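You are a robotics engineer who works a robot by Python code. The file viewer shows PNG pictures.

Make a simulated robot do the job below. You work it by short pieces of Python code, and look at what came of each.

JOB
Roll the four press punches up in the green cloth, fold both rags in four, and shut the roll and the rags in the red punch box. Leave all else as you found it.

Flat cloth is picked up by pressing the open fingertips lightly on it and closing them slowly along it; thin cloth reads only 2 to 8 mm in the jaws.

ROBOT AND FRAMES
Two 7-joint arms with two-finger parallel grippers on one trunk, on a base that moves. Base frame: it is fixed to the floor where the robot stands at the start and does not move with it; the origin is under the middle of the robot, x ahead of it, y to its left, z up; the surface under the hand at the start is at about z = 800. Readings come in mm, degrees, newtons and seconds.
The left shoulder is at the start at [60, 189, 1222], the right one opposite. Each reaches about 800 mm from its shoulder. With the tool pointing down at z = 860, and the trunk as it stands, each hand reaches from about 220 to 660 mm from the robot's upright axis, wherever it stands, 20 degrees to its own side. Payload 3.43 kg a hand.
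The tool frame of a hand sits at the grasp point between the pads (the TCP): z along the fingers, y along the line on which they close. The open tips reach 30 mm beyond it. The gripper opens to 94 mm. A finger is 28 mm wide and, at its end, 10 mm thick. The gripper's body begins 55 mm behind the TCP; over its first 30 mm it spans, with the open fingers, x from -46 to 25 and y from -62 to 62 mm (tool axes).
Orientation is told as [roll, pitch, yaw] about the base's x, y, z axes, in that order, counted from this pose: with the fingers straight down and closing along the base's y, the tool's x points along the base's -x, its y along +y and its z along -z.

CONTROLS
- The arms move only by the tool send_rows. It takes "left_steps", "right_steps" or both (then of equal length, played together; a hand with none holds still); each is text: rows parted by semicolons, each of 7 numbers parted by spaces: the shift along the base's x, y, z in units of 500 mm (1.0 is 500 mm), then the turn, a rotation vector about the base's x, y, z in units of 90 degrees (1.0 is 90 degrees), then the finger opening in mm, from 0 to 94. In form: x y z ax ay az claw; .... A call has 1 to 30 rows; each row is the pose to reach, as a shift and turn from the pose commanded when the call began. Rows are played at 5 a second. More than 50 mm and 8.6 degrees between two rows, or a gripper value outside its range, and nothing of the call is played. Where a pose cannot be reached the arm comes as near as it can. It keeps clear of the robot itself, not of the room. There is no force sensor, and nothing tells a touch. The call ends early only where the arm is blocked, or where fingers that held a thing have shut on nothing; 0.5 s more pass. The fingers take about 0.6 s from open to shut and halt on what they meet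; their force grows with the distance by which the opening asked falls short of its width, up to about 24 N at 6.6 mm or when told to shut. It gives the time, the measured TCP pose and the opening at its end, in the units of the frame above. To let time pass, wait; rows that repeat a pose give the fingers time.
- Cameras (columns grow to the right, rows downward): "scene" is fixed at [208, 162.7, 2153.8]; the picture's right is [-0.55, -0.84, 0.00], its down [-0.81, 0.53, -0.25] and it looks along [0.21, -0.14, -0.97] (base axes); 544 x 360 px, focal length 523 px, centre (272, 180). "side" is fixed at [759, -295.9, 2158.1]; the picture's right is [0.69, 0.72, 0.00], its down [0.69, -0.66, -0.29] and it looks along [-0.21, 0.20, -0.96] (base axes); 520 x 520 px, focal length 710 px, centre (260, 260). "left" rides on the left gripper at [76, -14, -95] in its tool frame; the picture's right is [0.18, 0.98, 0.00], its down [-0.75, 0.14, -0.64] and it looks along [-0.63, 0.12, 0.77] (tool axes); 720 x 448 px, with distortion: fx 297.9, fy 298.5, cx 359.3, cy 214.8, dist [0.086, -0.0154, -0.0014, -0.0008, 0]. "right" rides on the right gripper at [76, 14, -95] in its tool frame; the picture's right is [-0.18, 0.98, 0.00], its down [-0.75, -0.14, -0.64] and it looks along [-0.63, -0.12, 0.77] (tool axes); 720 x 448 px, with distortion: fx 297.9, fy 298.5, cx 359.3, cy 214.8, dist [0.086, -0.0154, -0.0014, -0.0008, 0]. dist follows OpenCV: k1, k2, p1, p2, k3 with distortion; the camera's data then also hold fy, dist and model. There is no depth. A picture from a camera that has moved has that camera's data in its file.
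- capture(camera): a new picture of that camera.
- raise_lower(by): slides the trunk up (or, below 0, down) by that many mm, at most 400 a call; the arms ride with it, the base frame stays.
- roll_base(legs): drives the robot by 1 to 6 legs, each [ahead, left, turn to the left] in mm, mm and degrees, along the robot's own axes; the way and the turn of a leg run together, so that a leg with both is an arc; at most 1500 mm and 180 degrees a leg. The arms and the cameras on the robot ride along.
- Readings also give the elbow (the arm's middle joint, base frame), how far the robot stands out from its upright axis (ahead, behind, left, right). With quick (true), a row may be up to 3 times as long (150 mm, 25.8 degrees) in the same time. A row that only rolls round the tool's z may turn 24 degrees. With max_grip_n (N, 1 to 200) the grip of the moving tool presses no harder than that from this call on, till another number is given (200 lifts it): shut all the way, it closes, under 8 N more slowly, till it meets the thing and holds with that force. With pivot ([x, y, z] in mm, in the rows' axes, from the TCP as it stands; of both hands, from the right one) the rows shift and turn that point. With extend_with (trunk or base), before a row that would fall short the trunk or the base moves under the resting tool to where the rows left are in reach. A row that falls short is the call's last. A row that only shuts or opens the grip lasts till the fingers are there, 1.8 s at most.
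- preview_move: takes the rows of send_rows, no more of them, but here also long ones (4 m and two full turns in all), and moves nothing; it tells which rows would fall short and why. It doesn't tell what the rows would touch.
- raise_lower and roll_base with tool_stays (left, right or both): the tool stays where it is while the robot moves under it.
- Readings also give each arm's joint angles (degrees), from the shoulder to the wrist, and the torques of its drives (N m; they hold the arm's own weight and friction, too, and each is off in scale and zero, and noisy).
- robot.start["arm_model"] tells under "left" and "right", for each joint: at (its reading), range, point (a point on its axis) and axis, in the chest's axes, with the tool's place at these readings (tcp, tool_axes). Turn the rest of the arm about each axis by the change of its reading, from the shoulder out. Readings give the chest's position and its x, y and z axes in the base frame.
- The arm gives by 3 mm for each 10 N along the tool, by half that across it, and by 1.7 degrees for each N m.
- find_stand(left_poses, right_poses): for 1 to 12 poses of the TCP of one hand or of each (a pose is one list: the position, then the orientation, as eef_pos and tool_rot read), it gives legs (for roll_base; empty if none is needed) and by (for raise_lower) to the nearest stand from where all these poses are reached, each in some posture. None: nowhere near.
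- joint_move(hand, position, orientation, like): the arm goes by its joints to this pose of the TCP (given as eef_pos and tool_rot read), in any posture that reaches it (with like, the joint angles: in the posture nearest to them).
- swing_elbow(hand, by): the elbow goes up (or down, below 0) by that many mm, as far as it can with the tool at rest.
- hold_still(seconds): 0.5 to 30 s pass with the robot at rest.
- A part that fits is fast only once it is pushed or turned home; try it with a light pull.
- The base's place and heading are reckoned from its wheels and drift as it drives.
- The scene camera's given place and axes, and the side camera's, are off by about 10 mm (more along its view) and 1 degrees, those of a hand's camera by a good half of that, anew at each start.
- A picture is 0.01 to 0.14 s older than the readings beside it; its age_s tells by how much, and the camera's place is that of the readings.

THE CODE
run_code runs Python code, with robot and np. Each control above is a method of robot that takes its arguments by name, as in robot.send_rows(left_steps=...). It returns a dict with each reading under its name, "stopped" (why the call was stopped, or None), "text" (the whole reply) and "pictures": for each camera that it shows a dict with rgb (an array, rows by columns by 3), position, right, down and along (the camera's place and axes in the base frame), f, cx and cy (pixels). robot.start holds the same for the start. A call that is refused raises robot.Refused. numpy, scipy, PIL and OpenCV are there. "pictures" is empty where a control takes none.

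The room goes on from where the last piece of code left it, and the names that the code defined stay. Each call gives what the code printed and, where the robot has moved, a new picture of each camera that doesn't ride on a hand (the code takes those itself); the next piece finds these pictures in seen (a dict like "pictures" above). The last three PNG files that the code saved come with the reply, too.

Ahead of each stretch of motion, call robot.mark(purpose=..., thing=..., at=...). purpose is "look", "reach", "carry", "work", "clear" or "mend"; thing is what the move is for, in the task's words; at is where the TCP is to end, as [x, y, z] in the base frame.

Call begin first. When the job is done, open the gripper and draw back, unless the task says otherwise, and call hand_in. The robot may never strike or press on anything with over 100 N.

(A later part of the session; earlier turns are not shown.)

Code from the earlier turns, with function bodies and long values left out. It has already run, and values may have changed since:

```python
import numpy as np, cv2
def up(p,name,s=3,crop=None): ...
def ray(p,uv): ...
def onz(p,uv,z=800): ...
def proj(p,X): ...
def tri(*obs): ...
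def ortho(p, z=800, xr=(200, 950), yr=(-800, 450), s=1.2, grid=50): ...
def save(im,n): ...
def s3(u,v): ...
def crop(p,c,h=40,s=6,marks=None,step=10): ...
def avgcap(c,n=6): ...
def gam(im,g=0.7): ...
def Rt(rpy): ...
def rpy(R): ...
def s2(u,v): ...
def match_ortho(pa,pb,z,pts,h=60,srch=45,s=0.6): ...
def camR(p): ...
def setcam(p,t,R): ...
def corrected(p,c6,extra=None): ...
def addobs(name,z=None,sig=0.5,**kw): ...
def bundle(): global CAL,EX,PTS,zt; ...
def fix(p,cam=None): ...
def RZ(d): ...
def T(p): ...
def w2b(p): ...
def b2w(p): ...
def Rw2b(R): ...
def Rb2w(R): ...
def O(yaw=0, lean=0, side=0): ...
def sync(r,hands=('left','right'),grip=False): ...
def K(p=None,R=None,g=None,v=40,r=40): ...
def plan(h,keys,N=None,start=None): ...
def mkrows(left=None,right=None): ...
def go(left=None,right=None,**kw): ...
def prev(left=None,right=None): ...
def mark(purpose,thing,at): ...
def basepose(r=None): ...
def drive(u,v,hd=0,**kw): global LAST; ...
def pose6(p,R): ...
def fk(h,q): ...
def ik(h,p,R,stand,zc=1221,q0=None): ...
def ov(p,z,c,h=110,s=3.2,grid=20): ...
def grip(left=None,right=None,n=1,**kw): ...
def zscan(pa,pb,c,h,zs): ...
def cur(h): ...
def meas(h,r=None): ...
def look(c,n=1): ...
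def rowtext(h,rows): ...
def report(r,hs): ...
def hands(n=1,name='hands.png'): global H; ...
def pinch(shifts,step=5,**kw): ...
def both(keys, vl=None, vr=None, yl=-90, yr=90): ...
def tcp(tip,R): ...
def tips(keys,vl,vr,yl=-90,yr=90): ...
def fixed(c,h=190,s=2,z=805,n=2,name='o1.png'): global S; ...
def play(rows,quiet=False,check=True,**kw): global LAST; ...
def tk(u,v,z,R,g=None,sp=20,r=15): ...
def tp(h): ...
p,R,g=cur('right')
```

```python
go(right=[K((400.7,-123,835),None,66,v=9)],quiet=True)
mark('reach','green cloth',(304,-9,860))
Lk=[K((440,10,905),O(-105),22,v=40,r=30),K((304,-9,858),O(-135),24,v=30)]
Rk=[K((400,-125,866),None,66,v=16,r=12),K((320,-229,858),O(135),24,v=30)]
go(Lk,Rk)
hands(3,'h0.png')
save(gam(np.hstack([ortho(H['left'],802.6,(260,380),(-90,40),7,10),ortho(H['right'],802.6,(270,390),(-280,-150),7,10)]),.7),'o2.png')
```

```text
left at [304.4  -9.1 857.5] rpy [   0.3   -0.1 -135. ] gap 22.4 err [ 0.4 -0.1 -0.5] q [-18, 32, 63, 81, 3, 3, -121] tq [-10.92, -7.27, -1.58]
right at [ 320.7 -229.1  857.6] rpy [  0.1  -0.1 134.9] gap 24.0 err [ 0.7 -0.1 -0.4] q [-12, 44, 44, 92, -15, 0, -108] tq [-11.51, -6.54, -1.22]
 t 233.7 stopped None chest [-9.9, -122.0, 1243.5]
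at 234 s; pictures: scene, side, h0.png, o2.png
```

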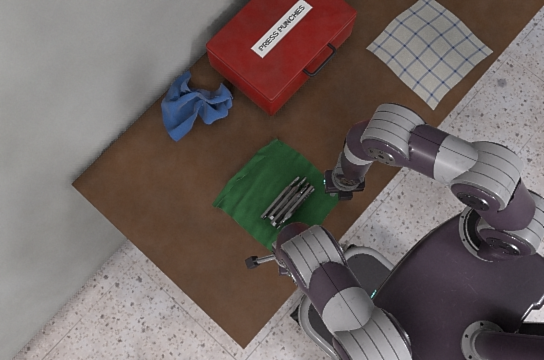

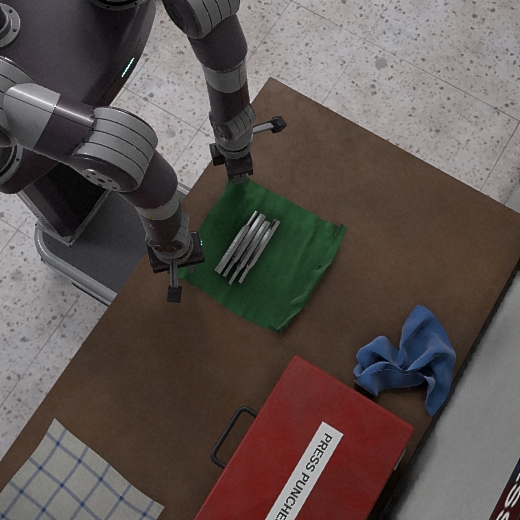

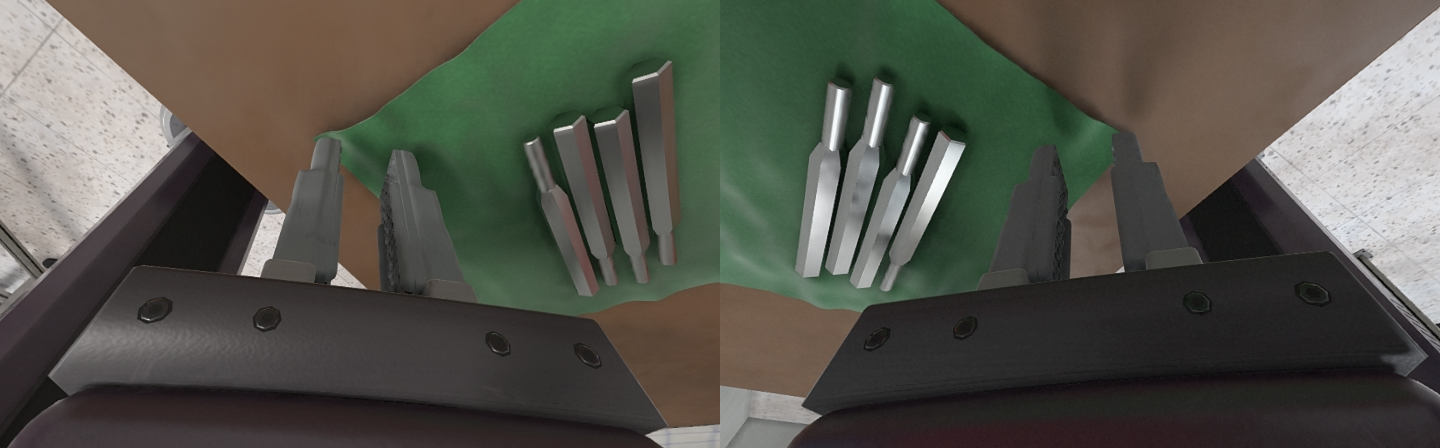

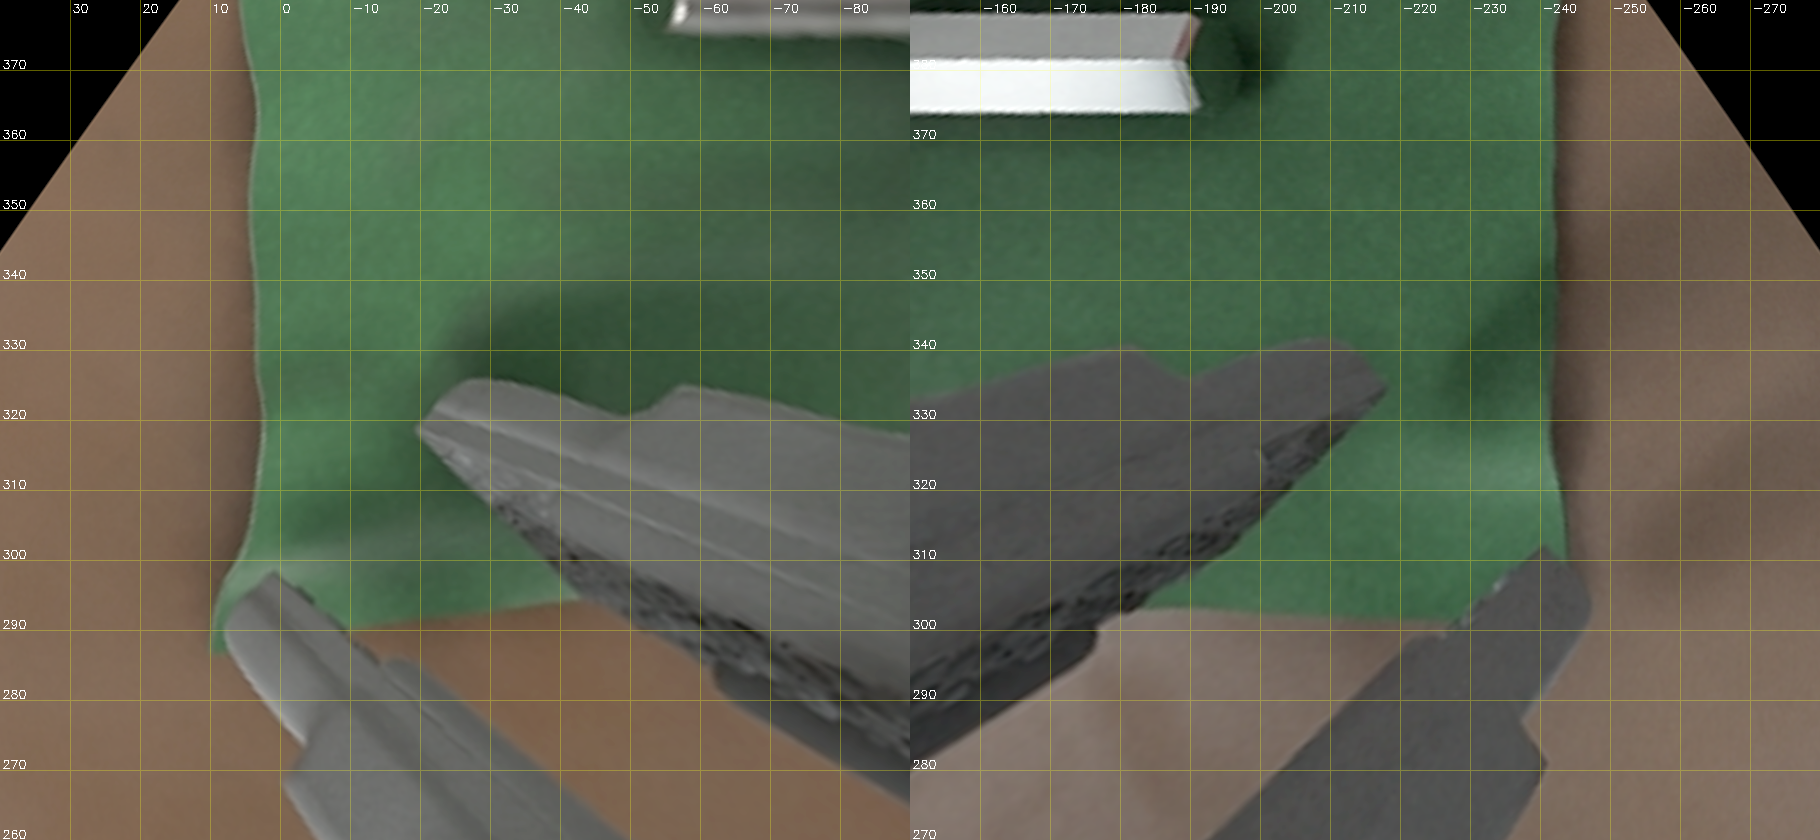

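```python
go([K((302,-7,843),None,24,v=10,r=3),K((302,-7,830.6),v=7)],[K((317,-229,843),None,24,v=10,r=3),K((317,-229,830.6),v=7)])
mark('work','green cloth',(308,-13,831))
pinch({'left':(6,-6,0),'right':(6,6,0)},step=4.5)
hands(2,'h0.png')
save(np.hstack([gam(crop(H['left'],(370,160),(115,90),4),.7),gam(crop(H['right'],(360,160),(115,90),4),.7)]),'o1.png')
```

```text
left at [302.6  -7.1 832.4] rpy [   0.    -0.2 -135. ] gap 21.8 err [ 0.6 -0.1  1.8] q [-17, 35, 66, 75, 3, 3, -121] tq [-9.17, -5.96, -2.11]
right at [ 317.  -228.5  831.9] rpy [  0.1  -0.1 134.9] gap 24.0 err [0.  0.5 1.3] q [-12, 45, 50, 85, -15, 0, -107] tq [-9.36, -5.76, -0.96]
 t 235.7 stopped None chest [-11.3, -122.1, 1239.5]
left at [307.9 -12.6 832.4] rpy [  -0.2   -0.1 -134.9] gap 0.0 err [-0.1  0.4  1.8] q [-18, 36, 65, 75, 1, 4, -117] tq [-9.37, -5.98, -2.21]
right at [ 323.1 -222.6  832. ] rpy [  0.2   0.2 135.2] gap 2.6 err [0.1 0.4 1.4] q [-13, 46, 49, 84, -14, 1, -107] tq [-9.79, -6.05, -1.17]
 t 237.9 stopped None chest [-11.5, -122.0, 1239.5]
at 238 s; pictures: scene, side, h0.png, o1.png
```

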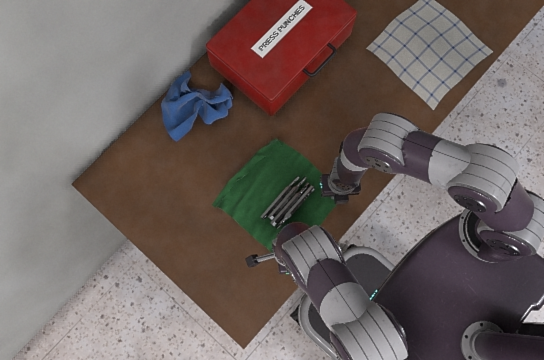

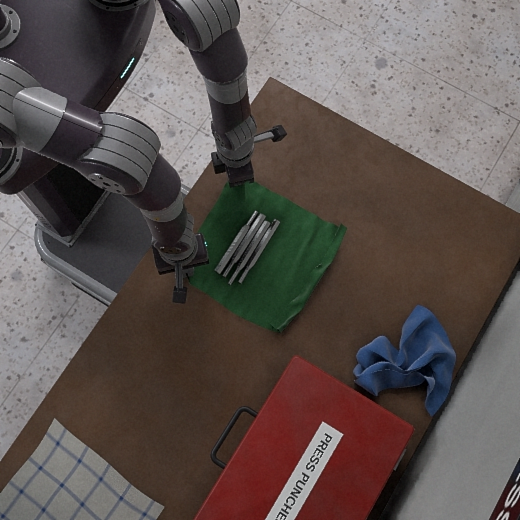

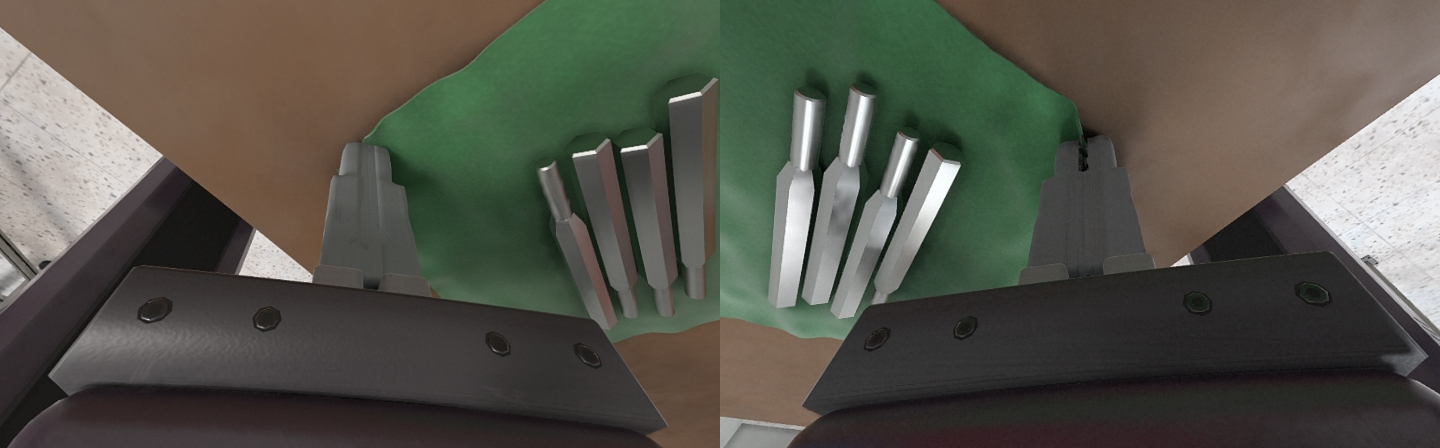

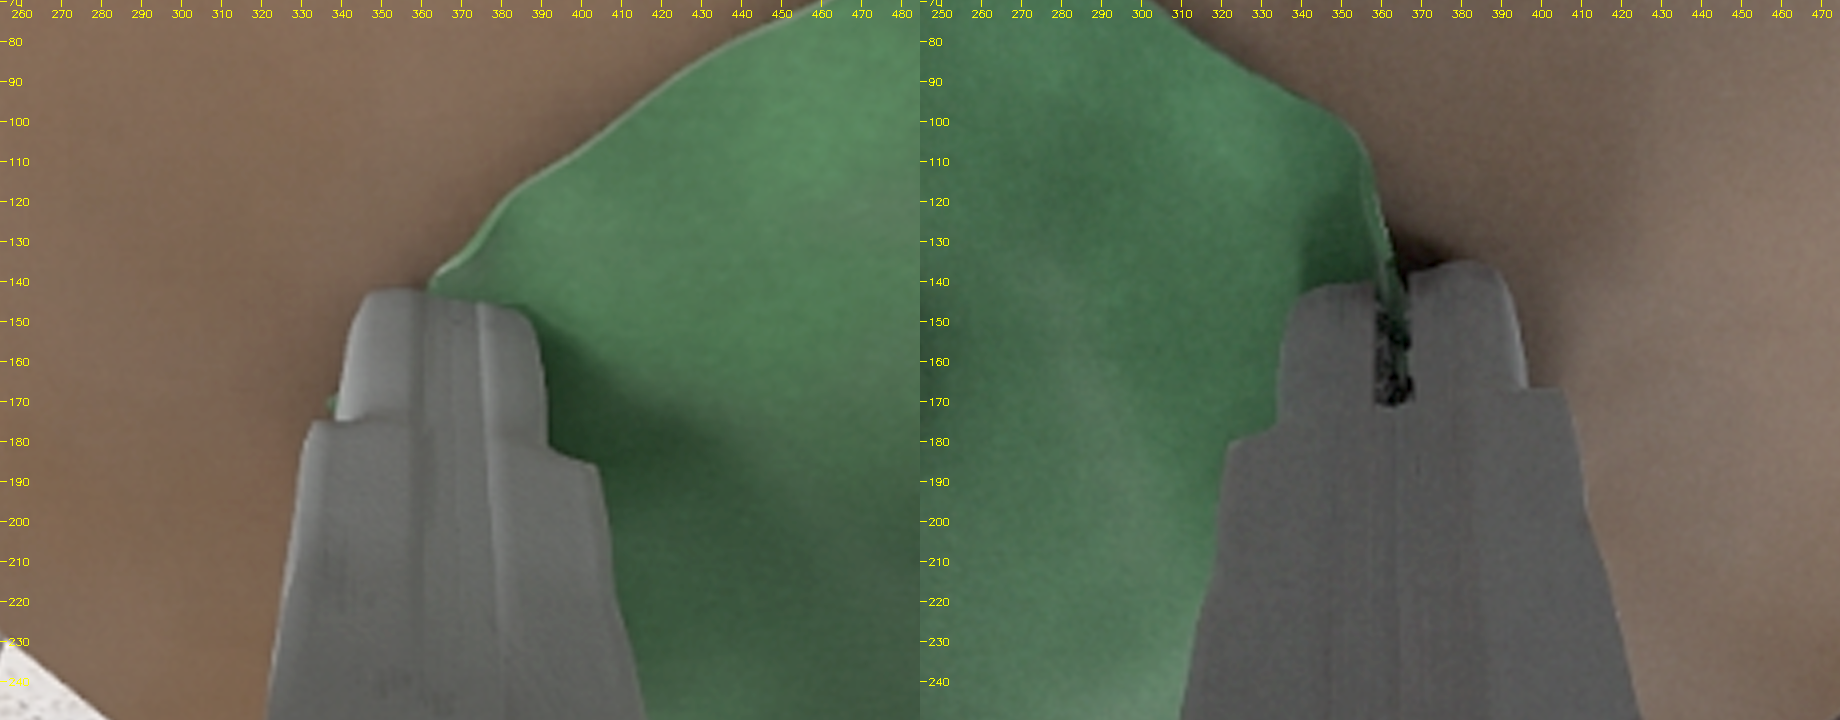

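```python
mark('mend','green cloth',(305,-9,830))
p,R,g=cur('left')
play({'left':[(p+np.array([-1.5,1.5,0])*(i+1),R,gg) for i,gg in enumerate((12,16,20,24))]},quiet=True)
go(left=[K((302,-7,837),None,24,v=7,r=1),K((305,-9,837),None,31,v=7)])
hands(2,'h0.png')
save(np.hstack([gam(crop(H['left'],(370,160),(115,90),4),.7),cv2.resize(gam(ortho(H['left'],802.6,(260,380),(-90,40),7,10),.7),(780,720))]),'o1.png')
```

```text
left at [305.6  -9.1 835.9] rpy [   0.    -0.1 -134.9] gap 30.7 err [ 0.6 -0.1 -1.1] q [-18, 35, 65, 76, 1, 4, -118] tq [-10.66, -7.29, -1.68]
 t 240.1 stopped None chest [-10.3, -121.9, 1239.3]
at 240 s; pictures: scene, side, h0.png, o1.png
```

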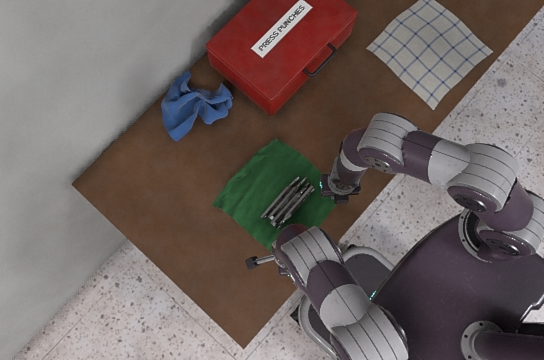

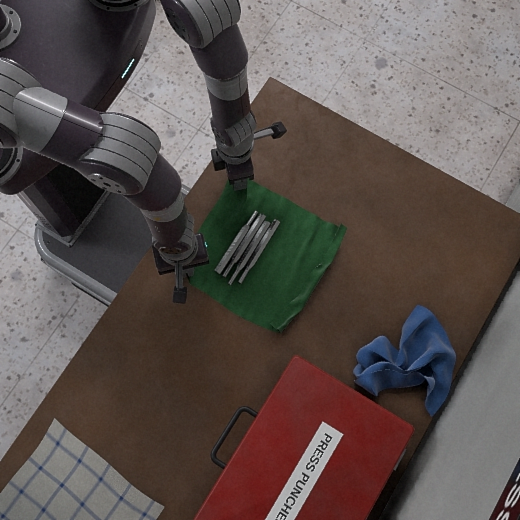

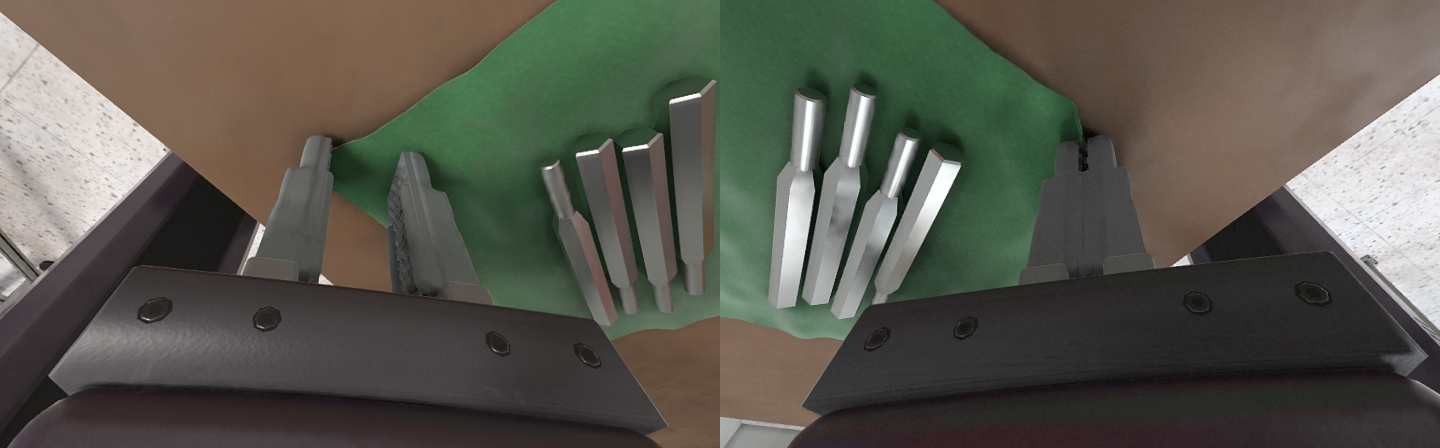

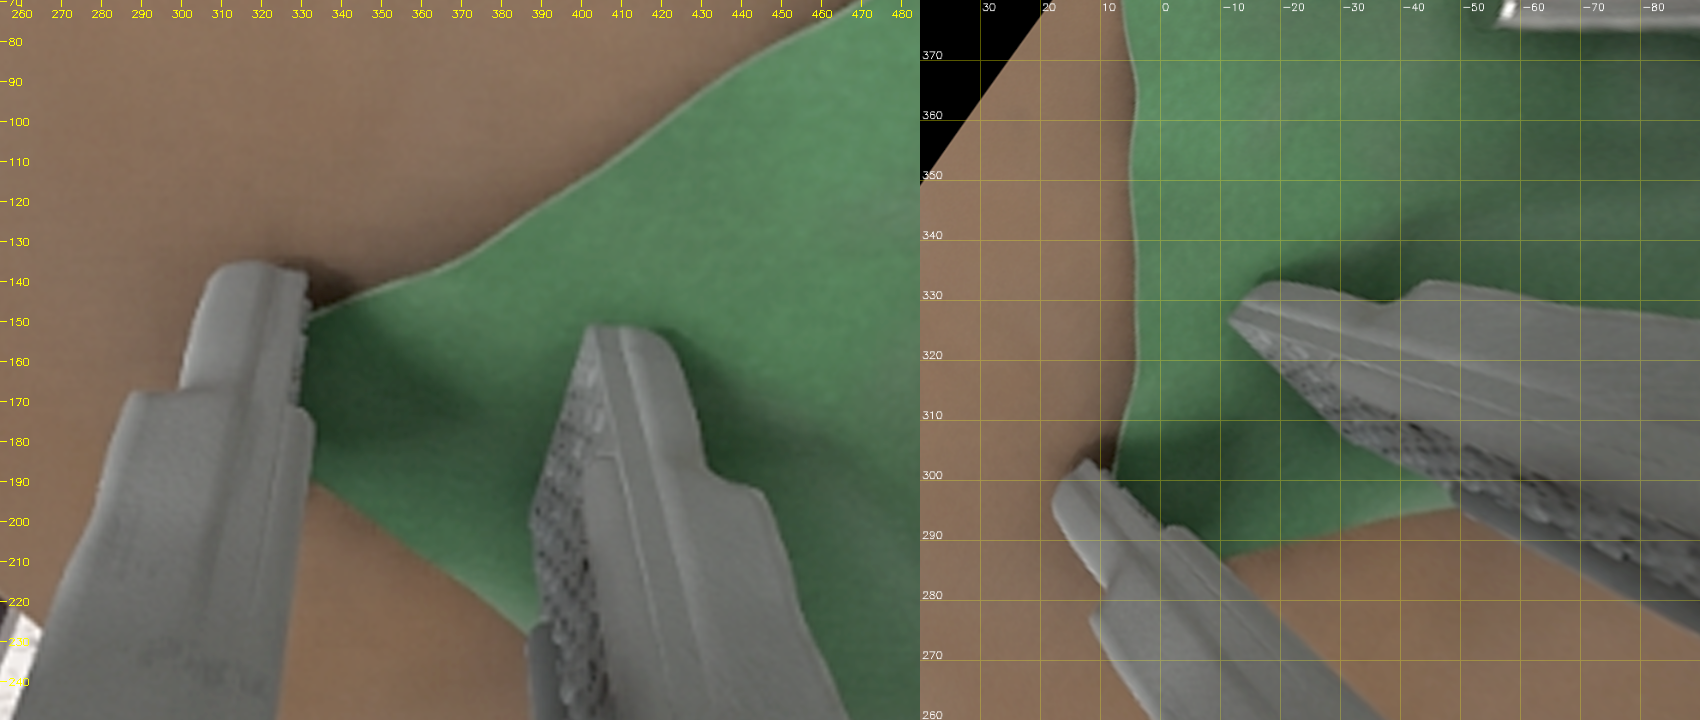

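```python
go(left=[K((304.5,-8.5,829.6),O(-135,-.35,.35),31,v=5)])
pinch({'left':(5,-5,0)},step=5)
hands(2,'h0.png')
save(np.hstack([gam(crop(H['left'],(370,160),(115,90),4),.7),gam(crop(H['right'],(360,160),(115,90),4),.7)]),'o1.png')
```

```text
left at [304.9  -9.  832.7] rpy [  -0.6   -0.1 -134.9] gap 30.4 err [ 0.4 -0.5  3.1] q [-18, 36, 65, 75, -2, 4, -115] tq [-8.53, -5.52, -0.93]
 t 241.0 stopped None chest [-11.3, -122.6, 1239.8]
left at [310.2 -13.6 832.4] rpy [  -0.6   -0.2 -134.9] gap 3.2 err [ 0.7 -0.1  2.8] q [-18, 37, 64, 74, -1, 5, -116] tq [-8.32, -5.81, -2.51]
 t 247.4 stopped None chest [-11.5, -122.3, 1239.5]
at 247 s; pictures: scene, side, h0.png, o1.png
```

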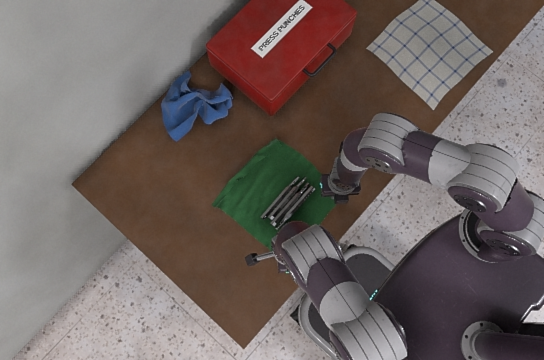

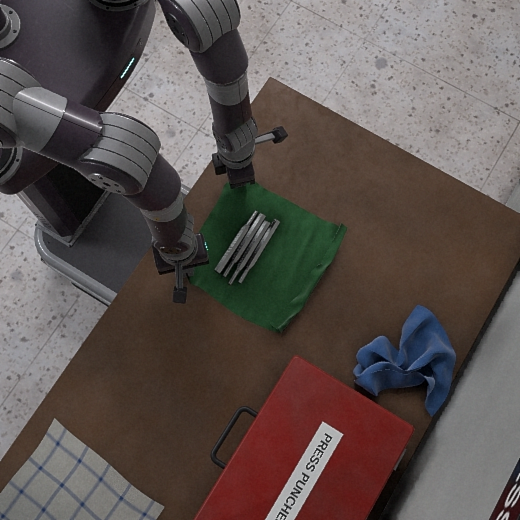

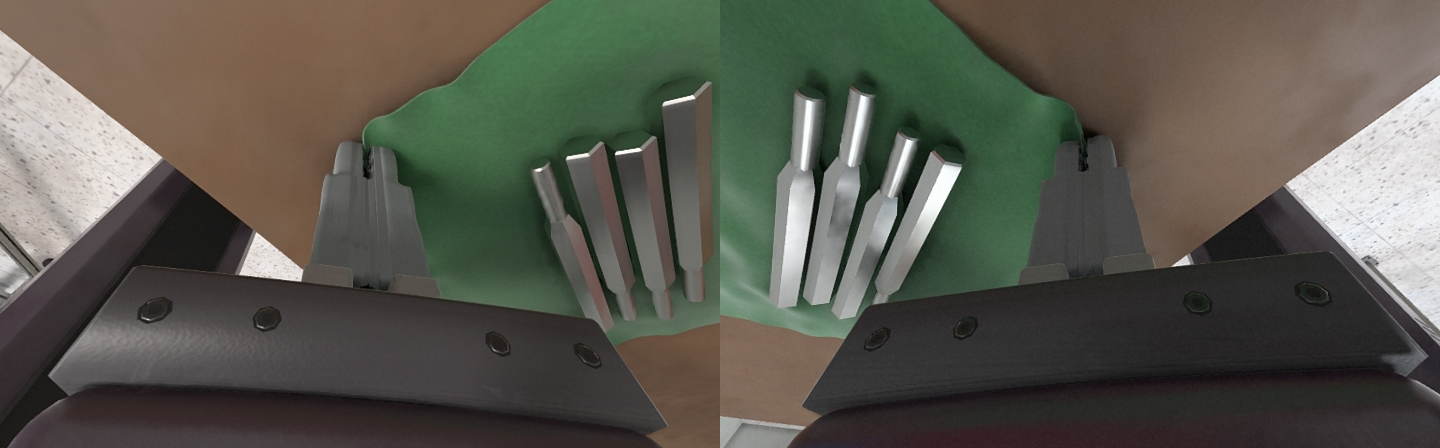

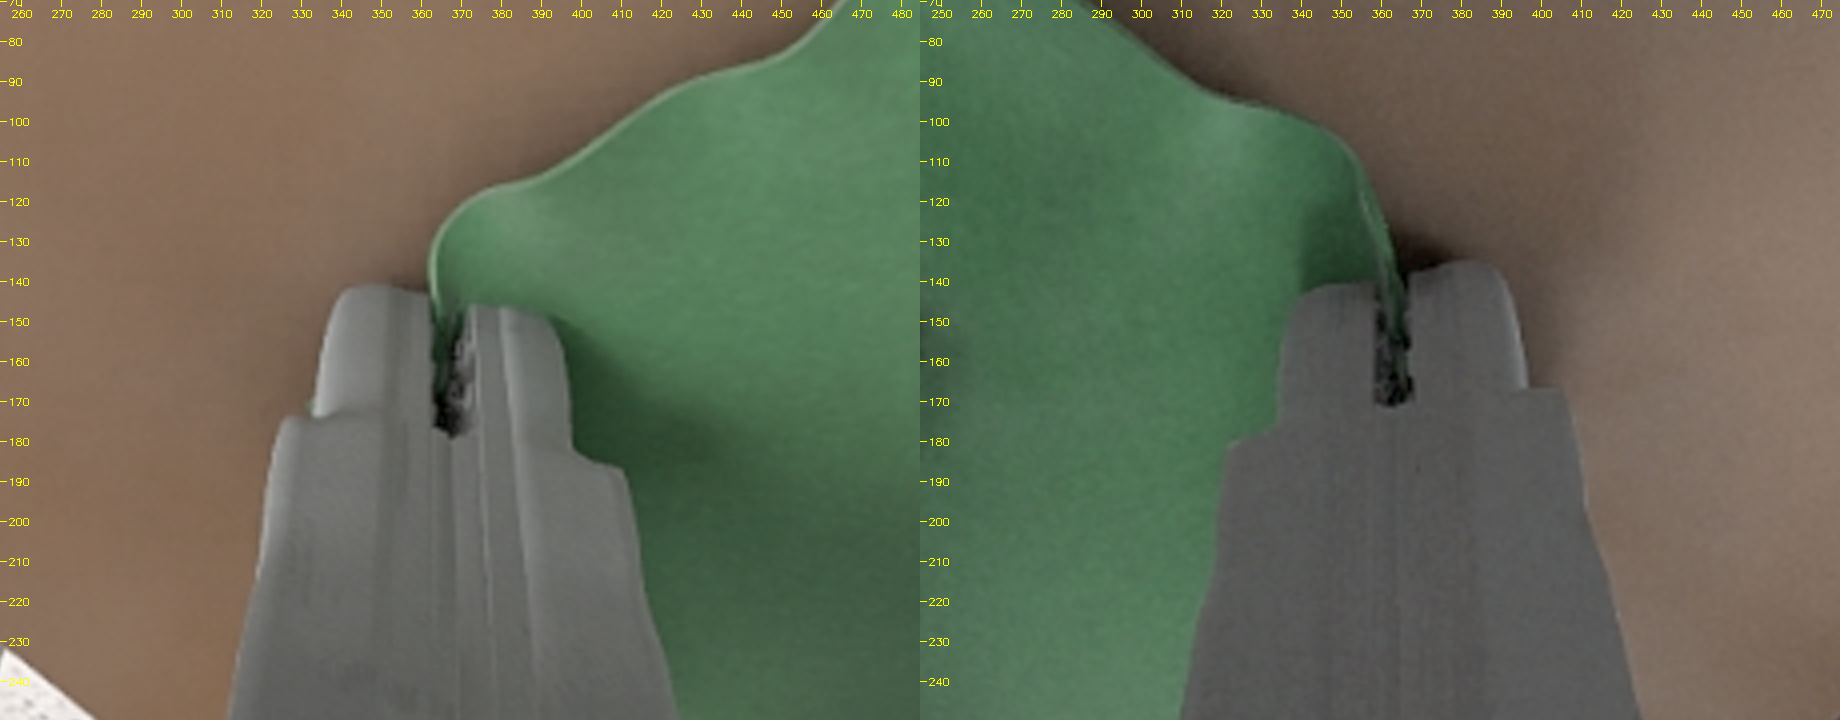

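```python
def invo(L,th,c=(379,809.5),r=8,sg=1):
    t=np.radians(th);f=L-r*t
    return c[0]+sg*(-r*np.sin(t)-f*np.cos(t)),c[1]-r*np.cos(t)+f*np.sin(t)
def flap(ths,Ll,Lr,vl,vr,sp=11,**kw):
    A=[];B=[]
    for th in ths:
        u,z=invo(Ll,th,**kw);A.append(tk(u,vl,z,O(-135+th/2),0,sp,8))
        u,z=invo(Lr,th,**kw);B.append(tk(u,vr,z,O(135-th/2),0,sp,8))
    return A,B
A,B=flap([20,45,70,90,110,135,150],68,56,-13,-223)
mark('work','green cloth',A[-1]['p'])
prev(A,B)
go(A,B)
hands(2,'h0.png');fixed((400,-120),160,2.8,815,3)
```

```text
15 rows: every row is in reach
left at [416.  -13.3 868.5] rpy [  0.2   0.  -60. ] gap 2.6 err [ 0.3 -0.3 -1.5] q [-14, 44, 52, 62, 0, 22, -46] tq [-13.69, -8.61, -3.82]
right at [ 405.8 -222.   863. ] rpy [ 0.4  0.1 60.1] gap 2.6 err [ 0.5  1.  -1. ] q [-10, 53, 34, 78, 0, 15, -50] tq [-12.83, -7.52, -2.38]
 t 251.2 stopped None chest [-9.3, -121.6, 1247.1]
at 251 s; pictures: scene, side, h0.png, o1.png
```

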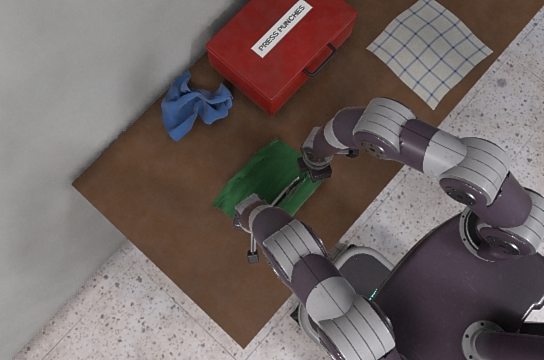

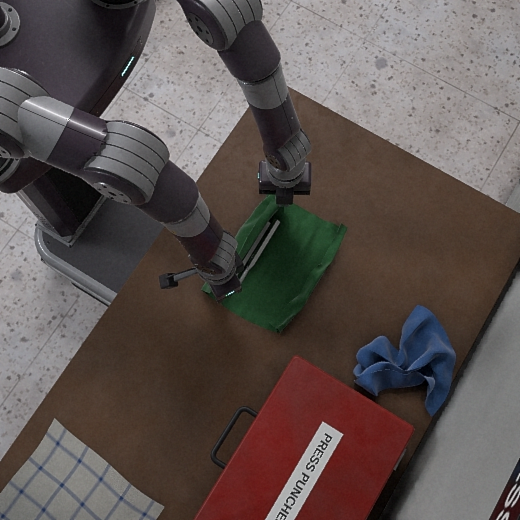

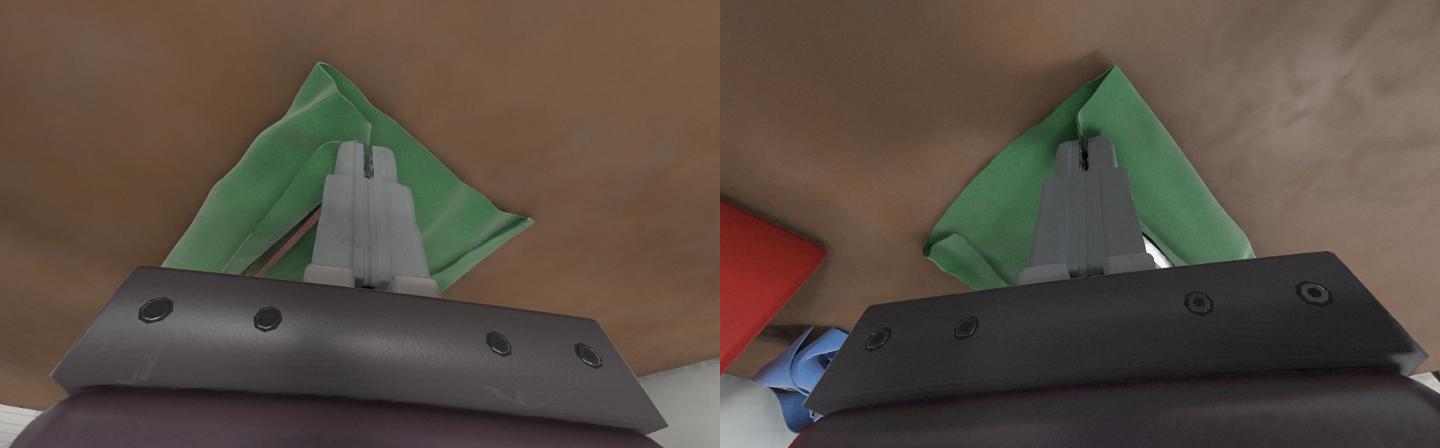

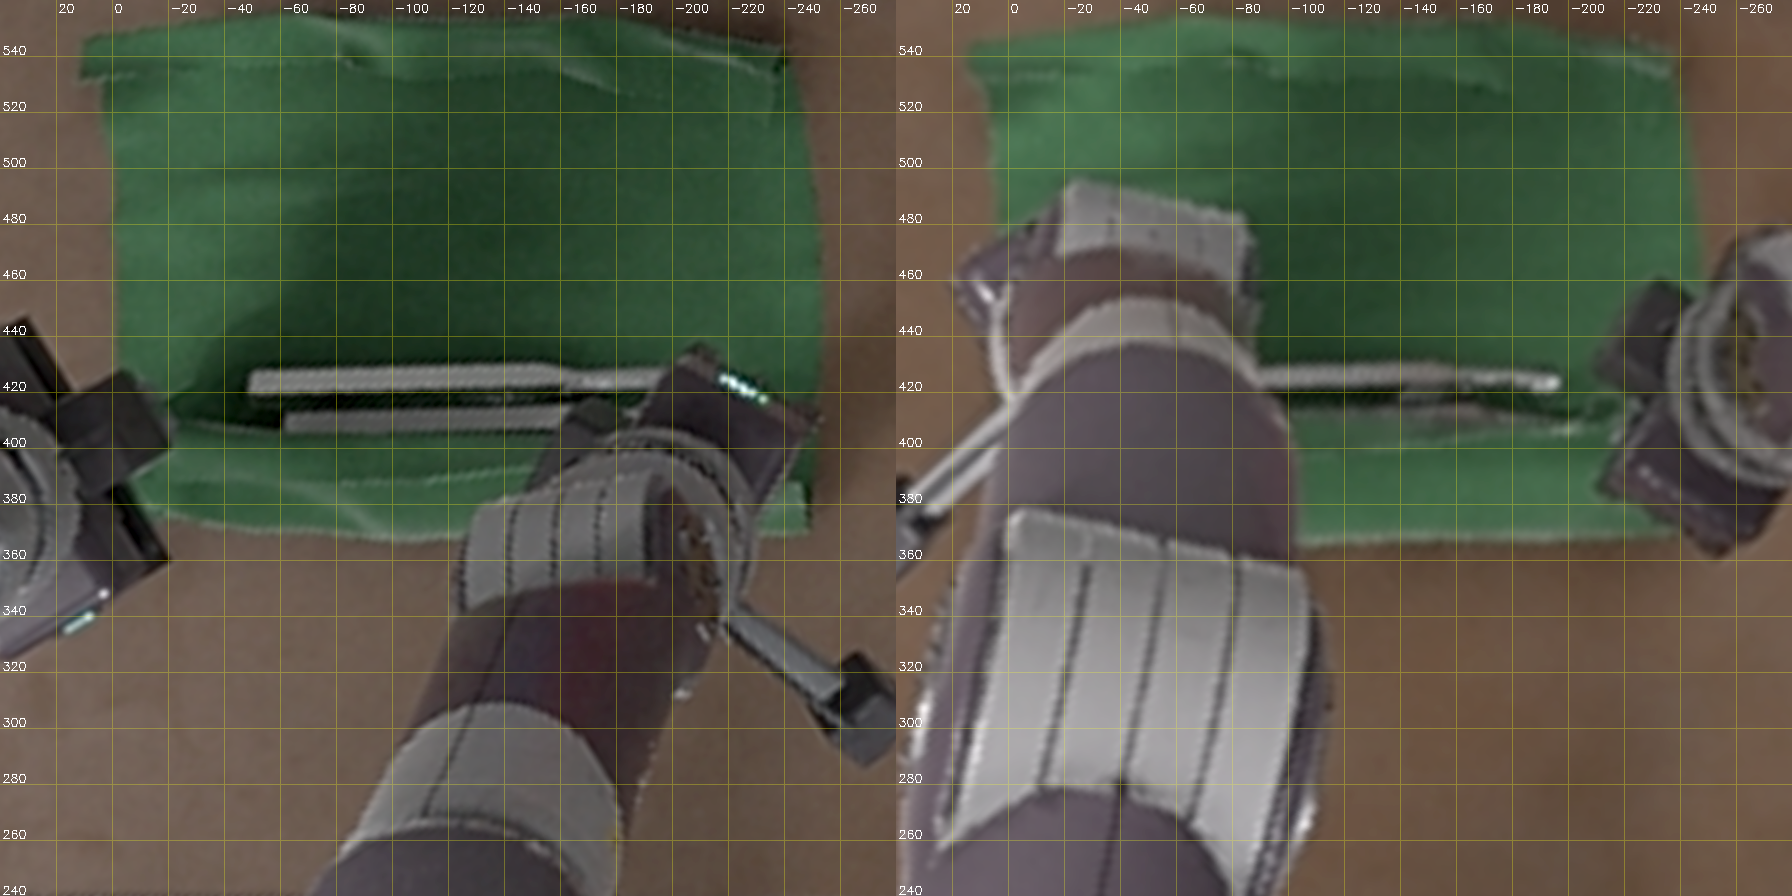

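```python
hands(6,'h0.png');S={k:look(k,8) for k in('scene','side')}
save(np.hstack([gam(crop(H['left'],(290,165),(135,115),3.6),.7),gam(crop(H['right'],(420,165),(125,115),3.6),.7)]),'o1.png')
save(gam(np.vstack([ortho(S['side'],828,(350,450),(-260,20),6,20),ortho(S['scene'],828,(350,450),(-260,20),6,20)]),.6),'o2.png')
```

```text
at 251 s; pictures: h0.png, o1.png, o2.png
```

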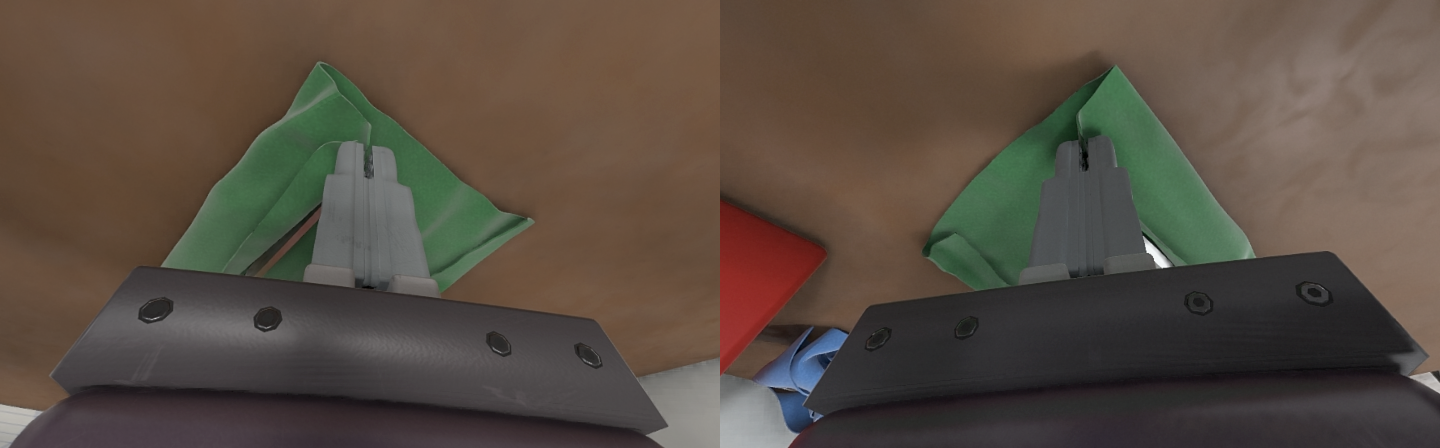

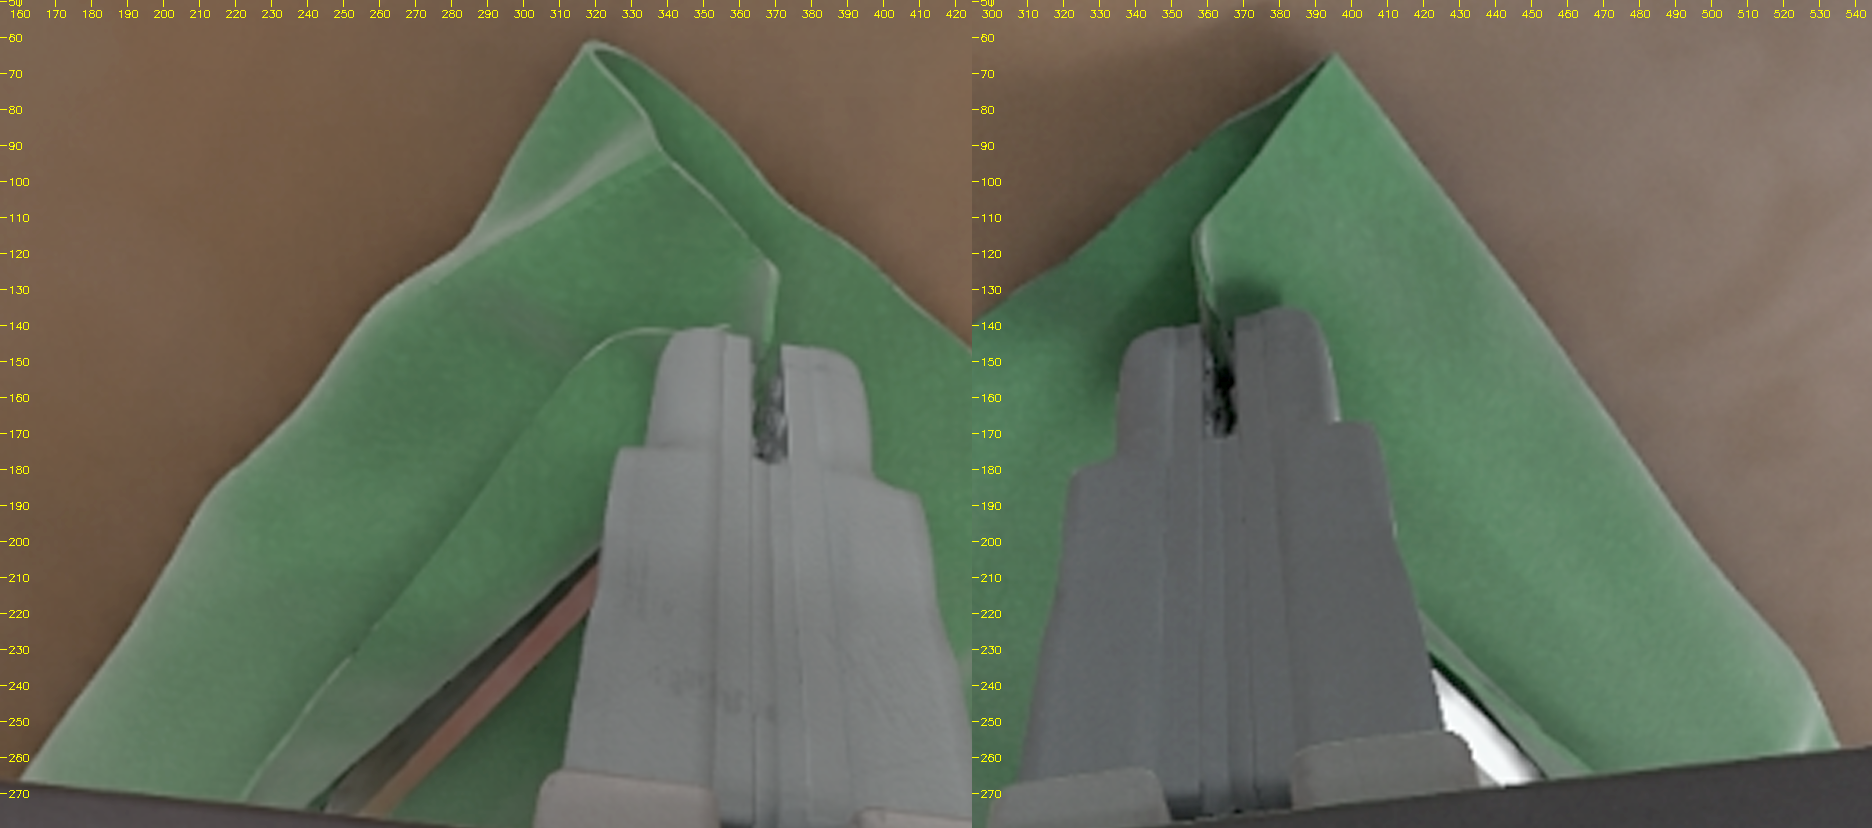

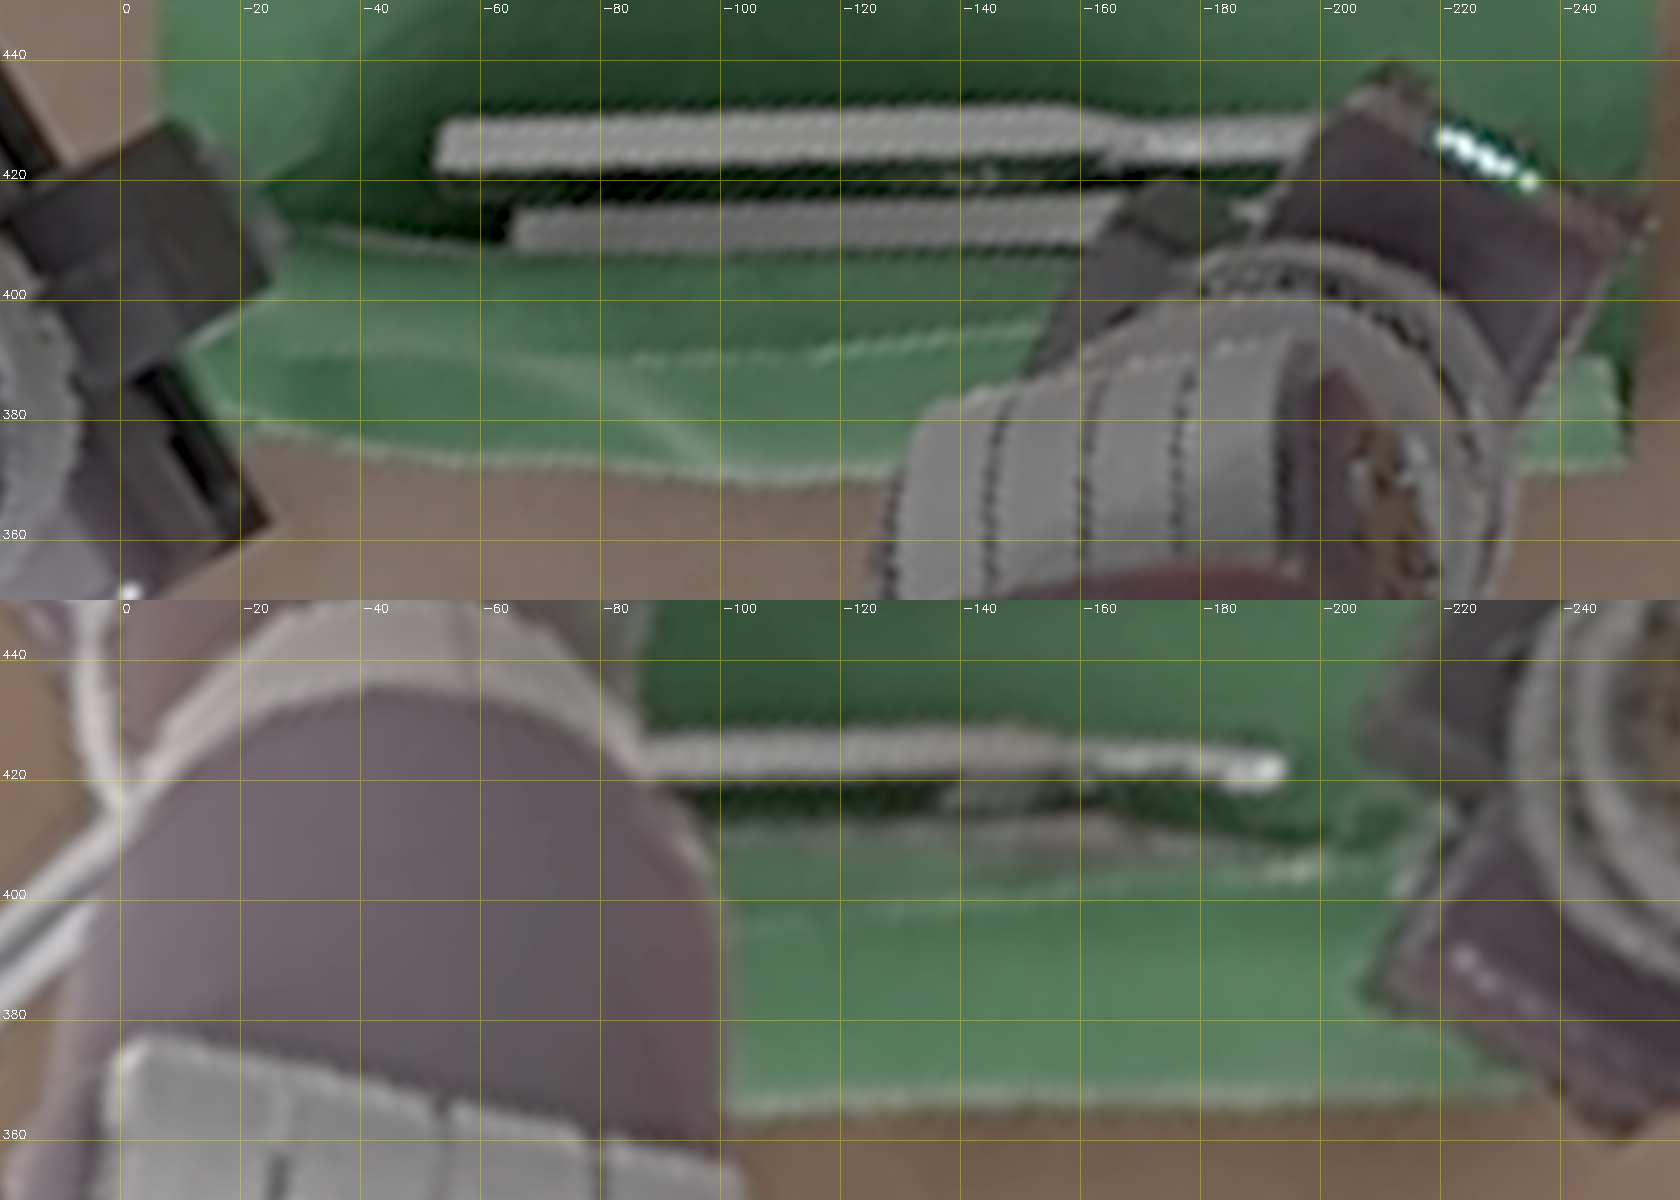

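```python
A=[tk(422,-13,828,O(-50),0,8,5),tk(425,-12,816,O(-38),0,7)]
B=[tk(410,-224,826,O(50),0,8,5),tk(414,-225,816,O(38),0,7)]
mark('work','green cloth',A[-1]['p'])
go(A,B)
hands(1,'h1.png')
grip(left=16,right=16,quiet=True)
mark('clear','green cloth',(410,-30,875))
go([tk(428,-12,838,O(-42),16,14,10),tk(395,-30,850,O(-75),16,20)],[tk(417,-225,838,O(42),16,14,10),tk(392,-212,850,O(75),16,20)])
hands(4,'h0.png');S={k:look(k,8) for k in('scene','side')}
save(gam(np.vstack([ortho(S['side'],818,(350,460),(-260,20),6,20),np.hstack([ortho(H['left'],818,(350,460),(-120,20),6,20),ortho(H['right'],818,(350,460),(-260,-120),6,20)])]),.6),'o2.png')
```

```text
left at [425.6 -12.7 844.9] rpy [  0.2   0.  -38.2] gap 2.6 err [ 0.6 -0.7 -1.1] q [-13, 51, 50, 57, 0, 22, -25] tq [-14.06, -8.65, -3.76]
right at [ 414.4 -224.   845.1] rpy [ 0.3  0.1 38.3] gap 2.6 err [ 0.4  1.  -0.9] q [-10, 57, 33, 74, 1, 16, -29] tq [-13.49, -7.65, -2.24]
 t 252.9 stopped None chest [-9.2, -121.7, 1247.1]
left at [395.4 -30.7 879.1] rpy [  0.   -0.2 -75.2] gap 15.4 err [ 0.4 -0.7 -0.9] q [-17, 40, 54, 66, 0, 20, -59] tq [-12.99, -8.93, -3.67]
right at [ 392.5 -210.8  879.6] rpy [ 0.3  0.2 75. ] gap 16.6 err [ 0.5  1.2 -0.4] q [-13, 48, 36, 82, 0, 14, -62] tq [-12.48, -7.81, -2.31]
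 t 255.5 stopped None chest [-9.3, -121.6, 1247.1]
at 255 s; pictures: scene, side, h1.png, h0.png, o2.png
```

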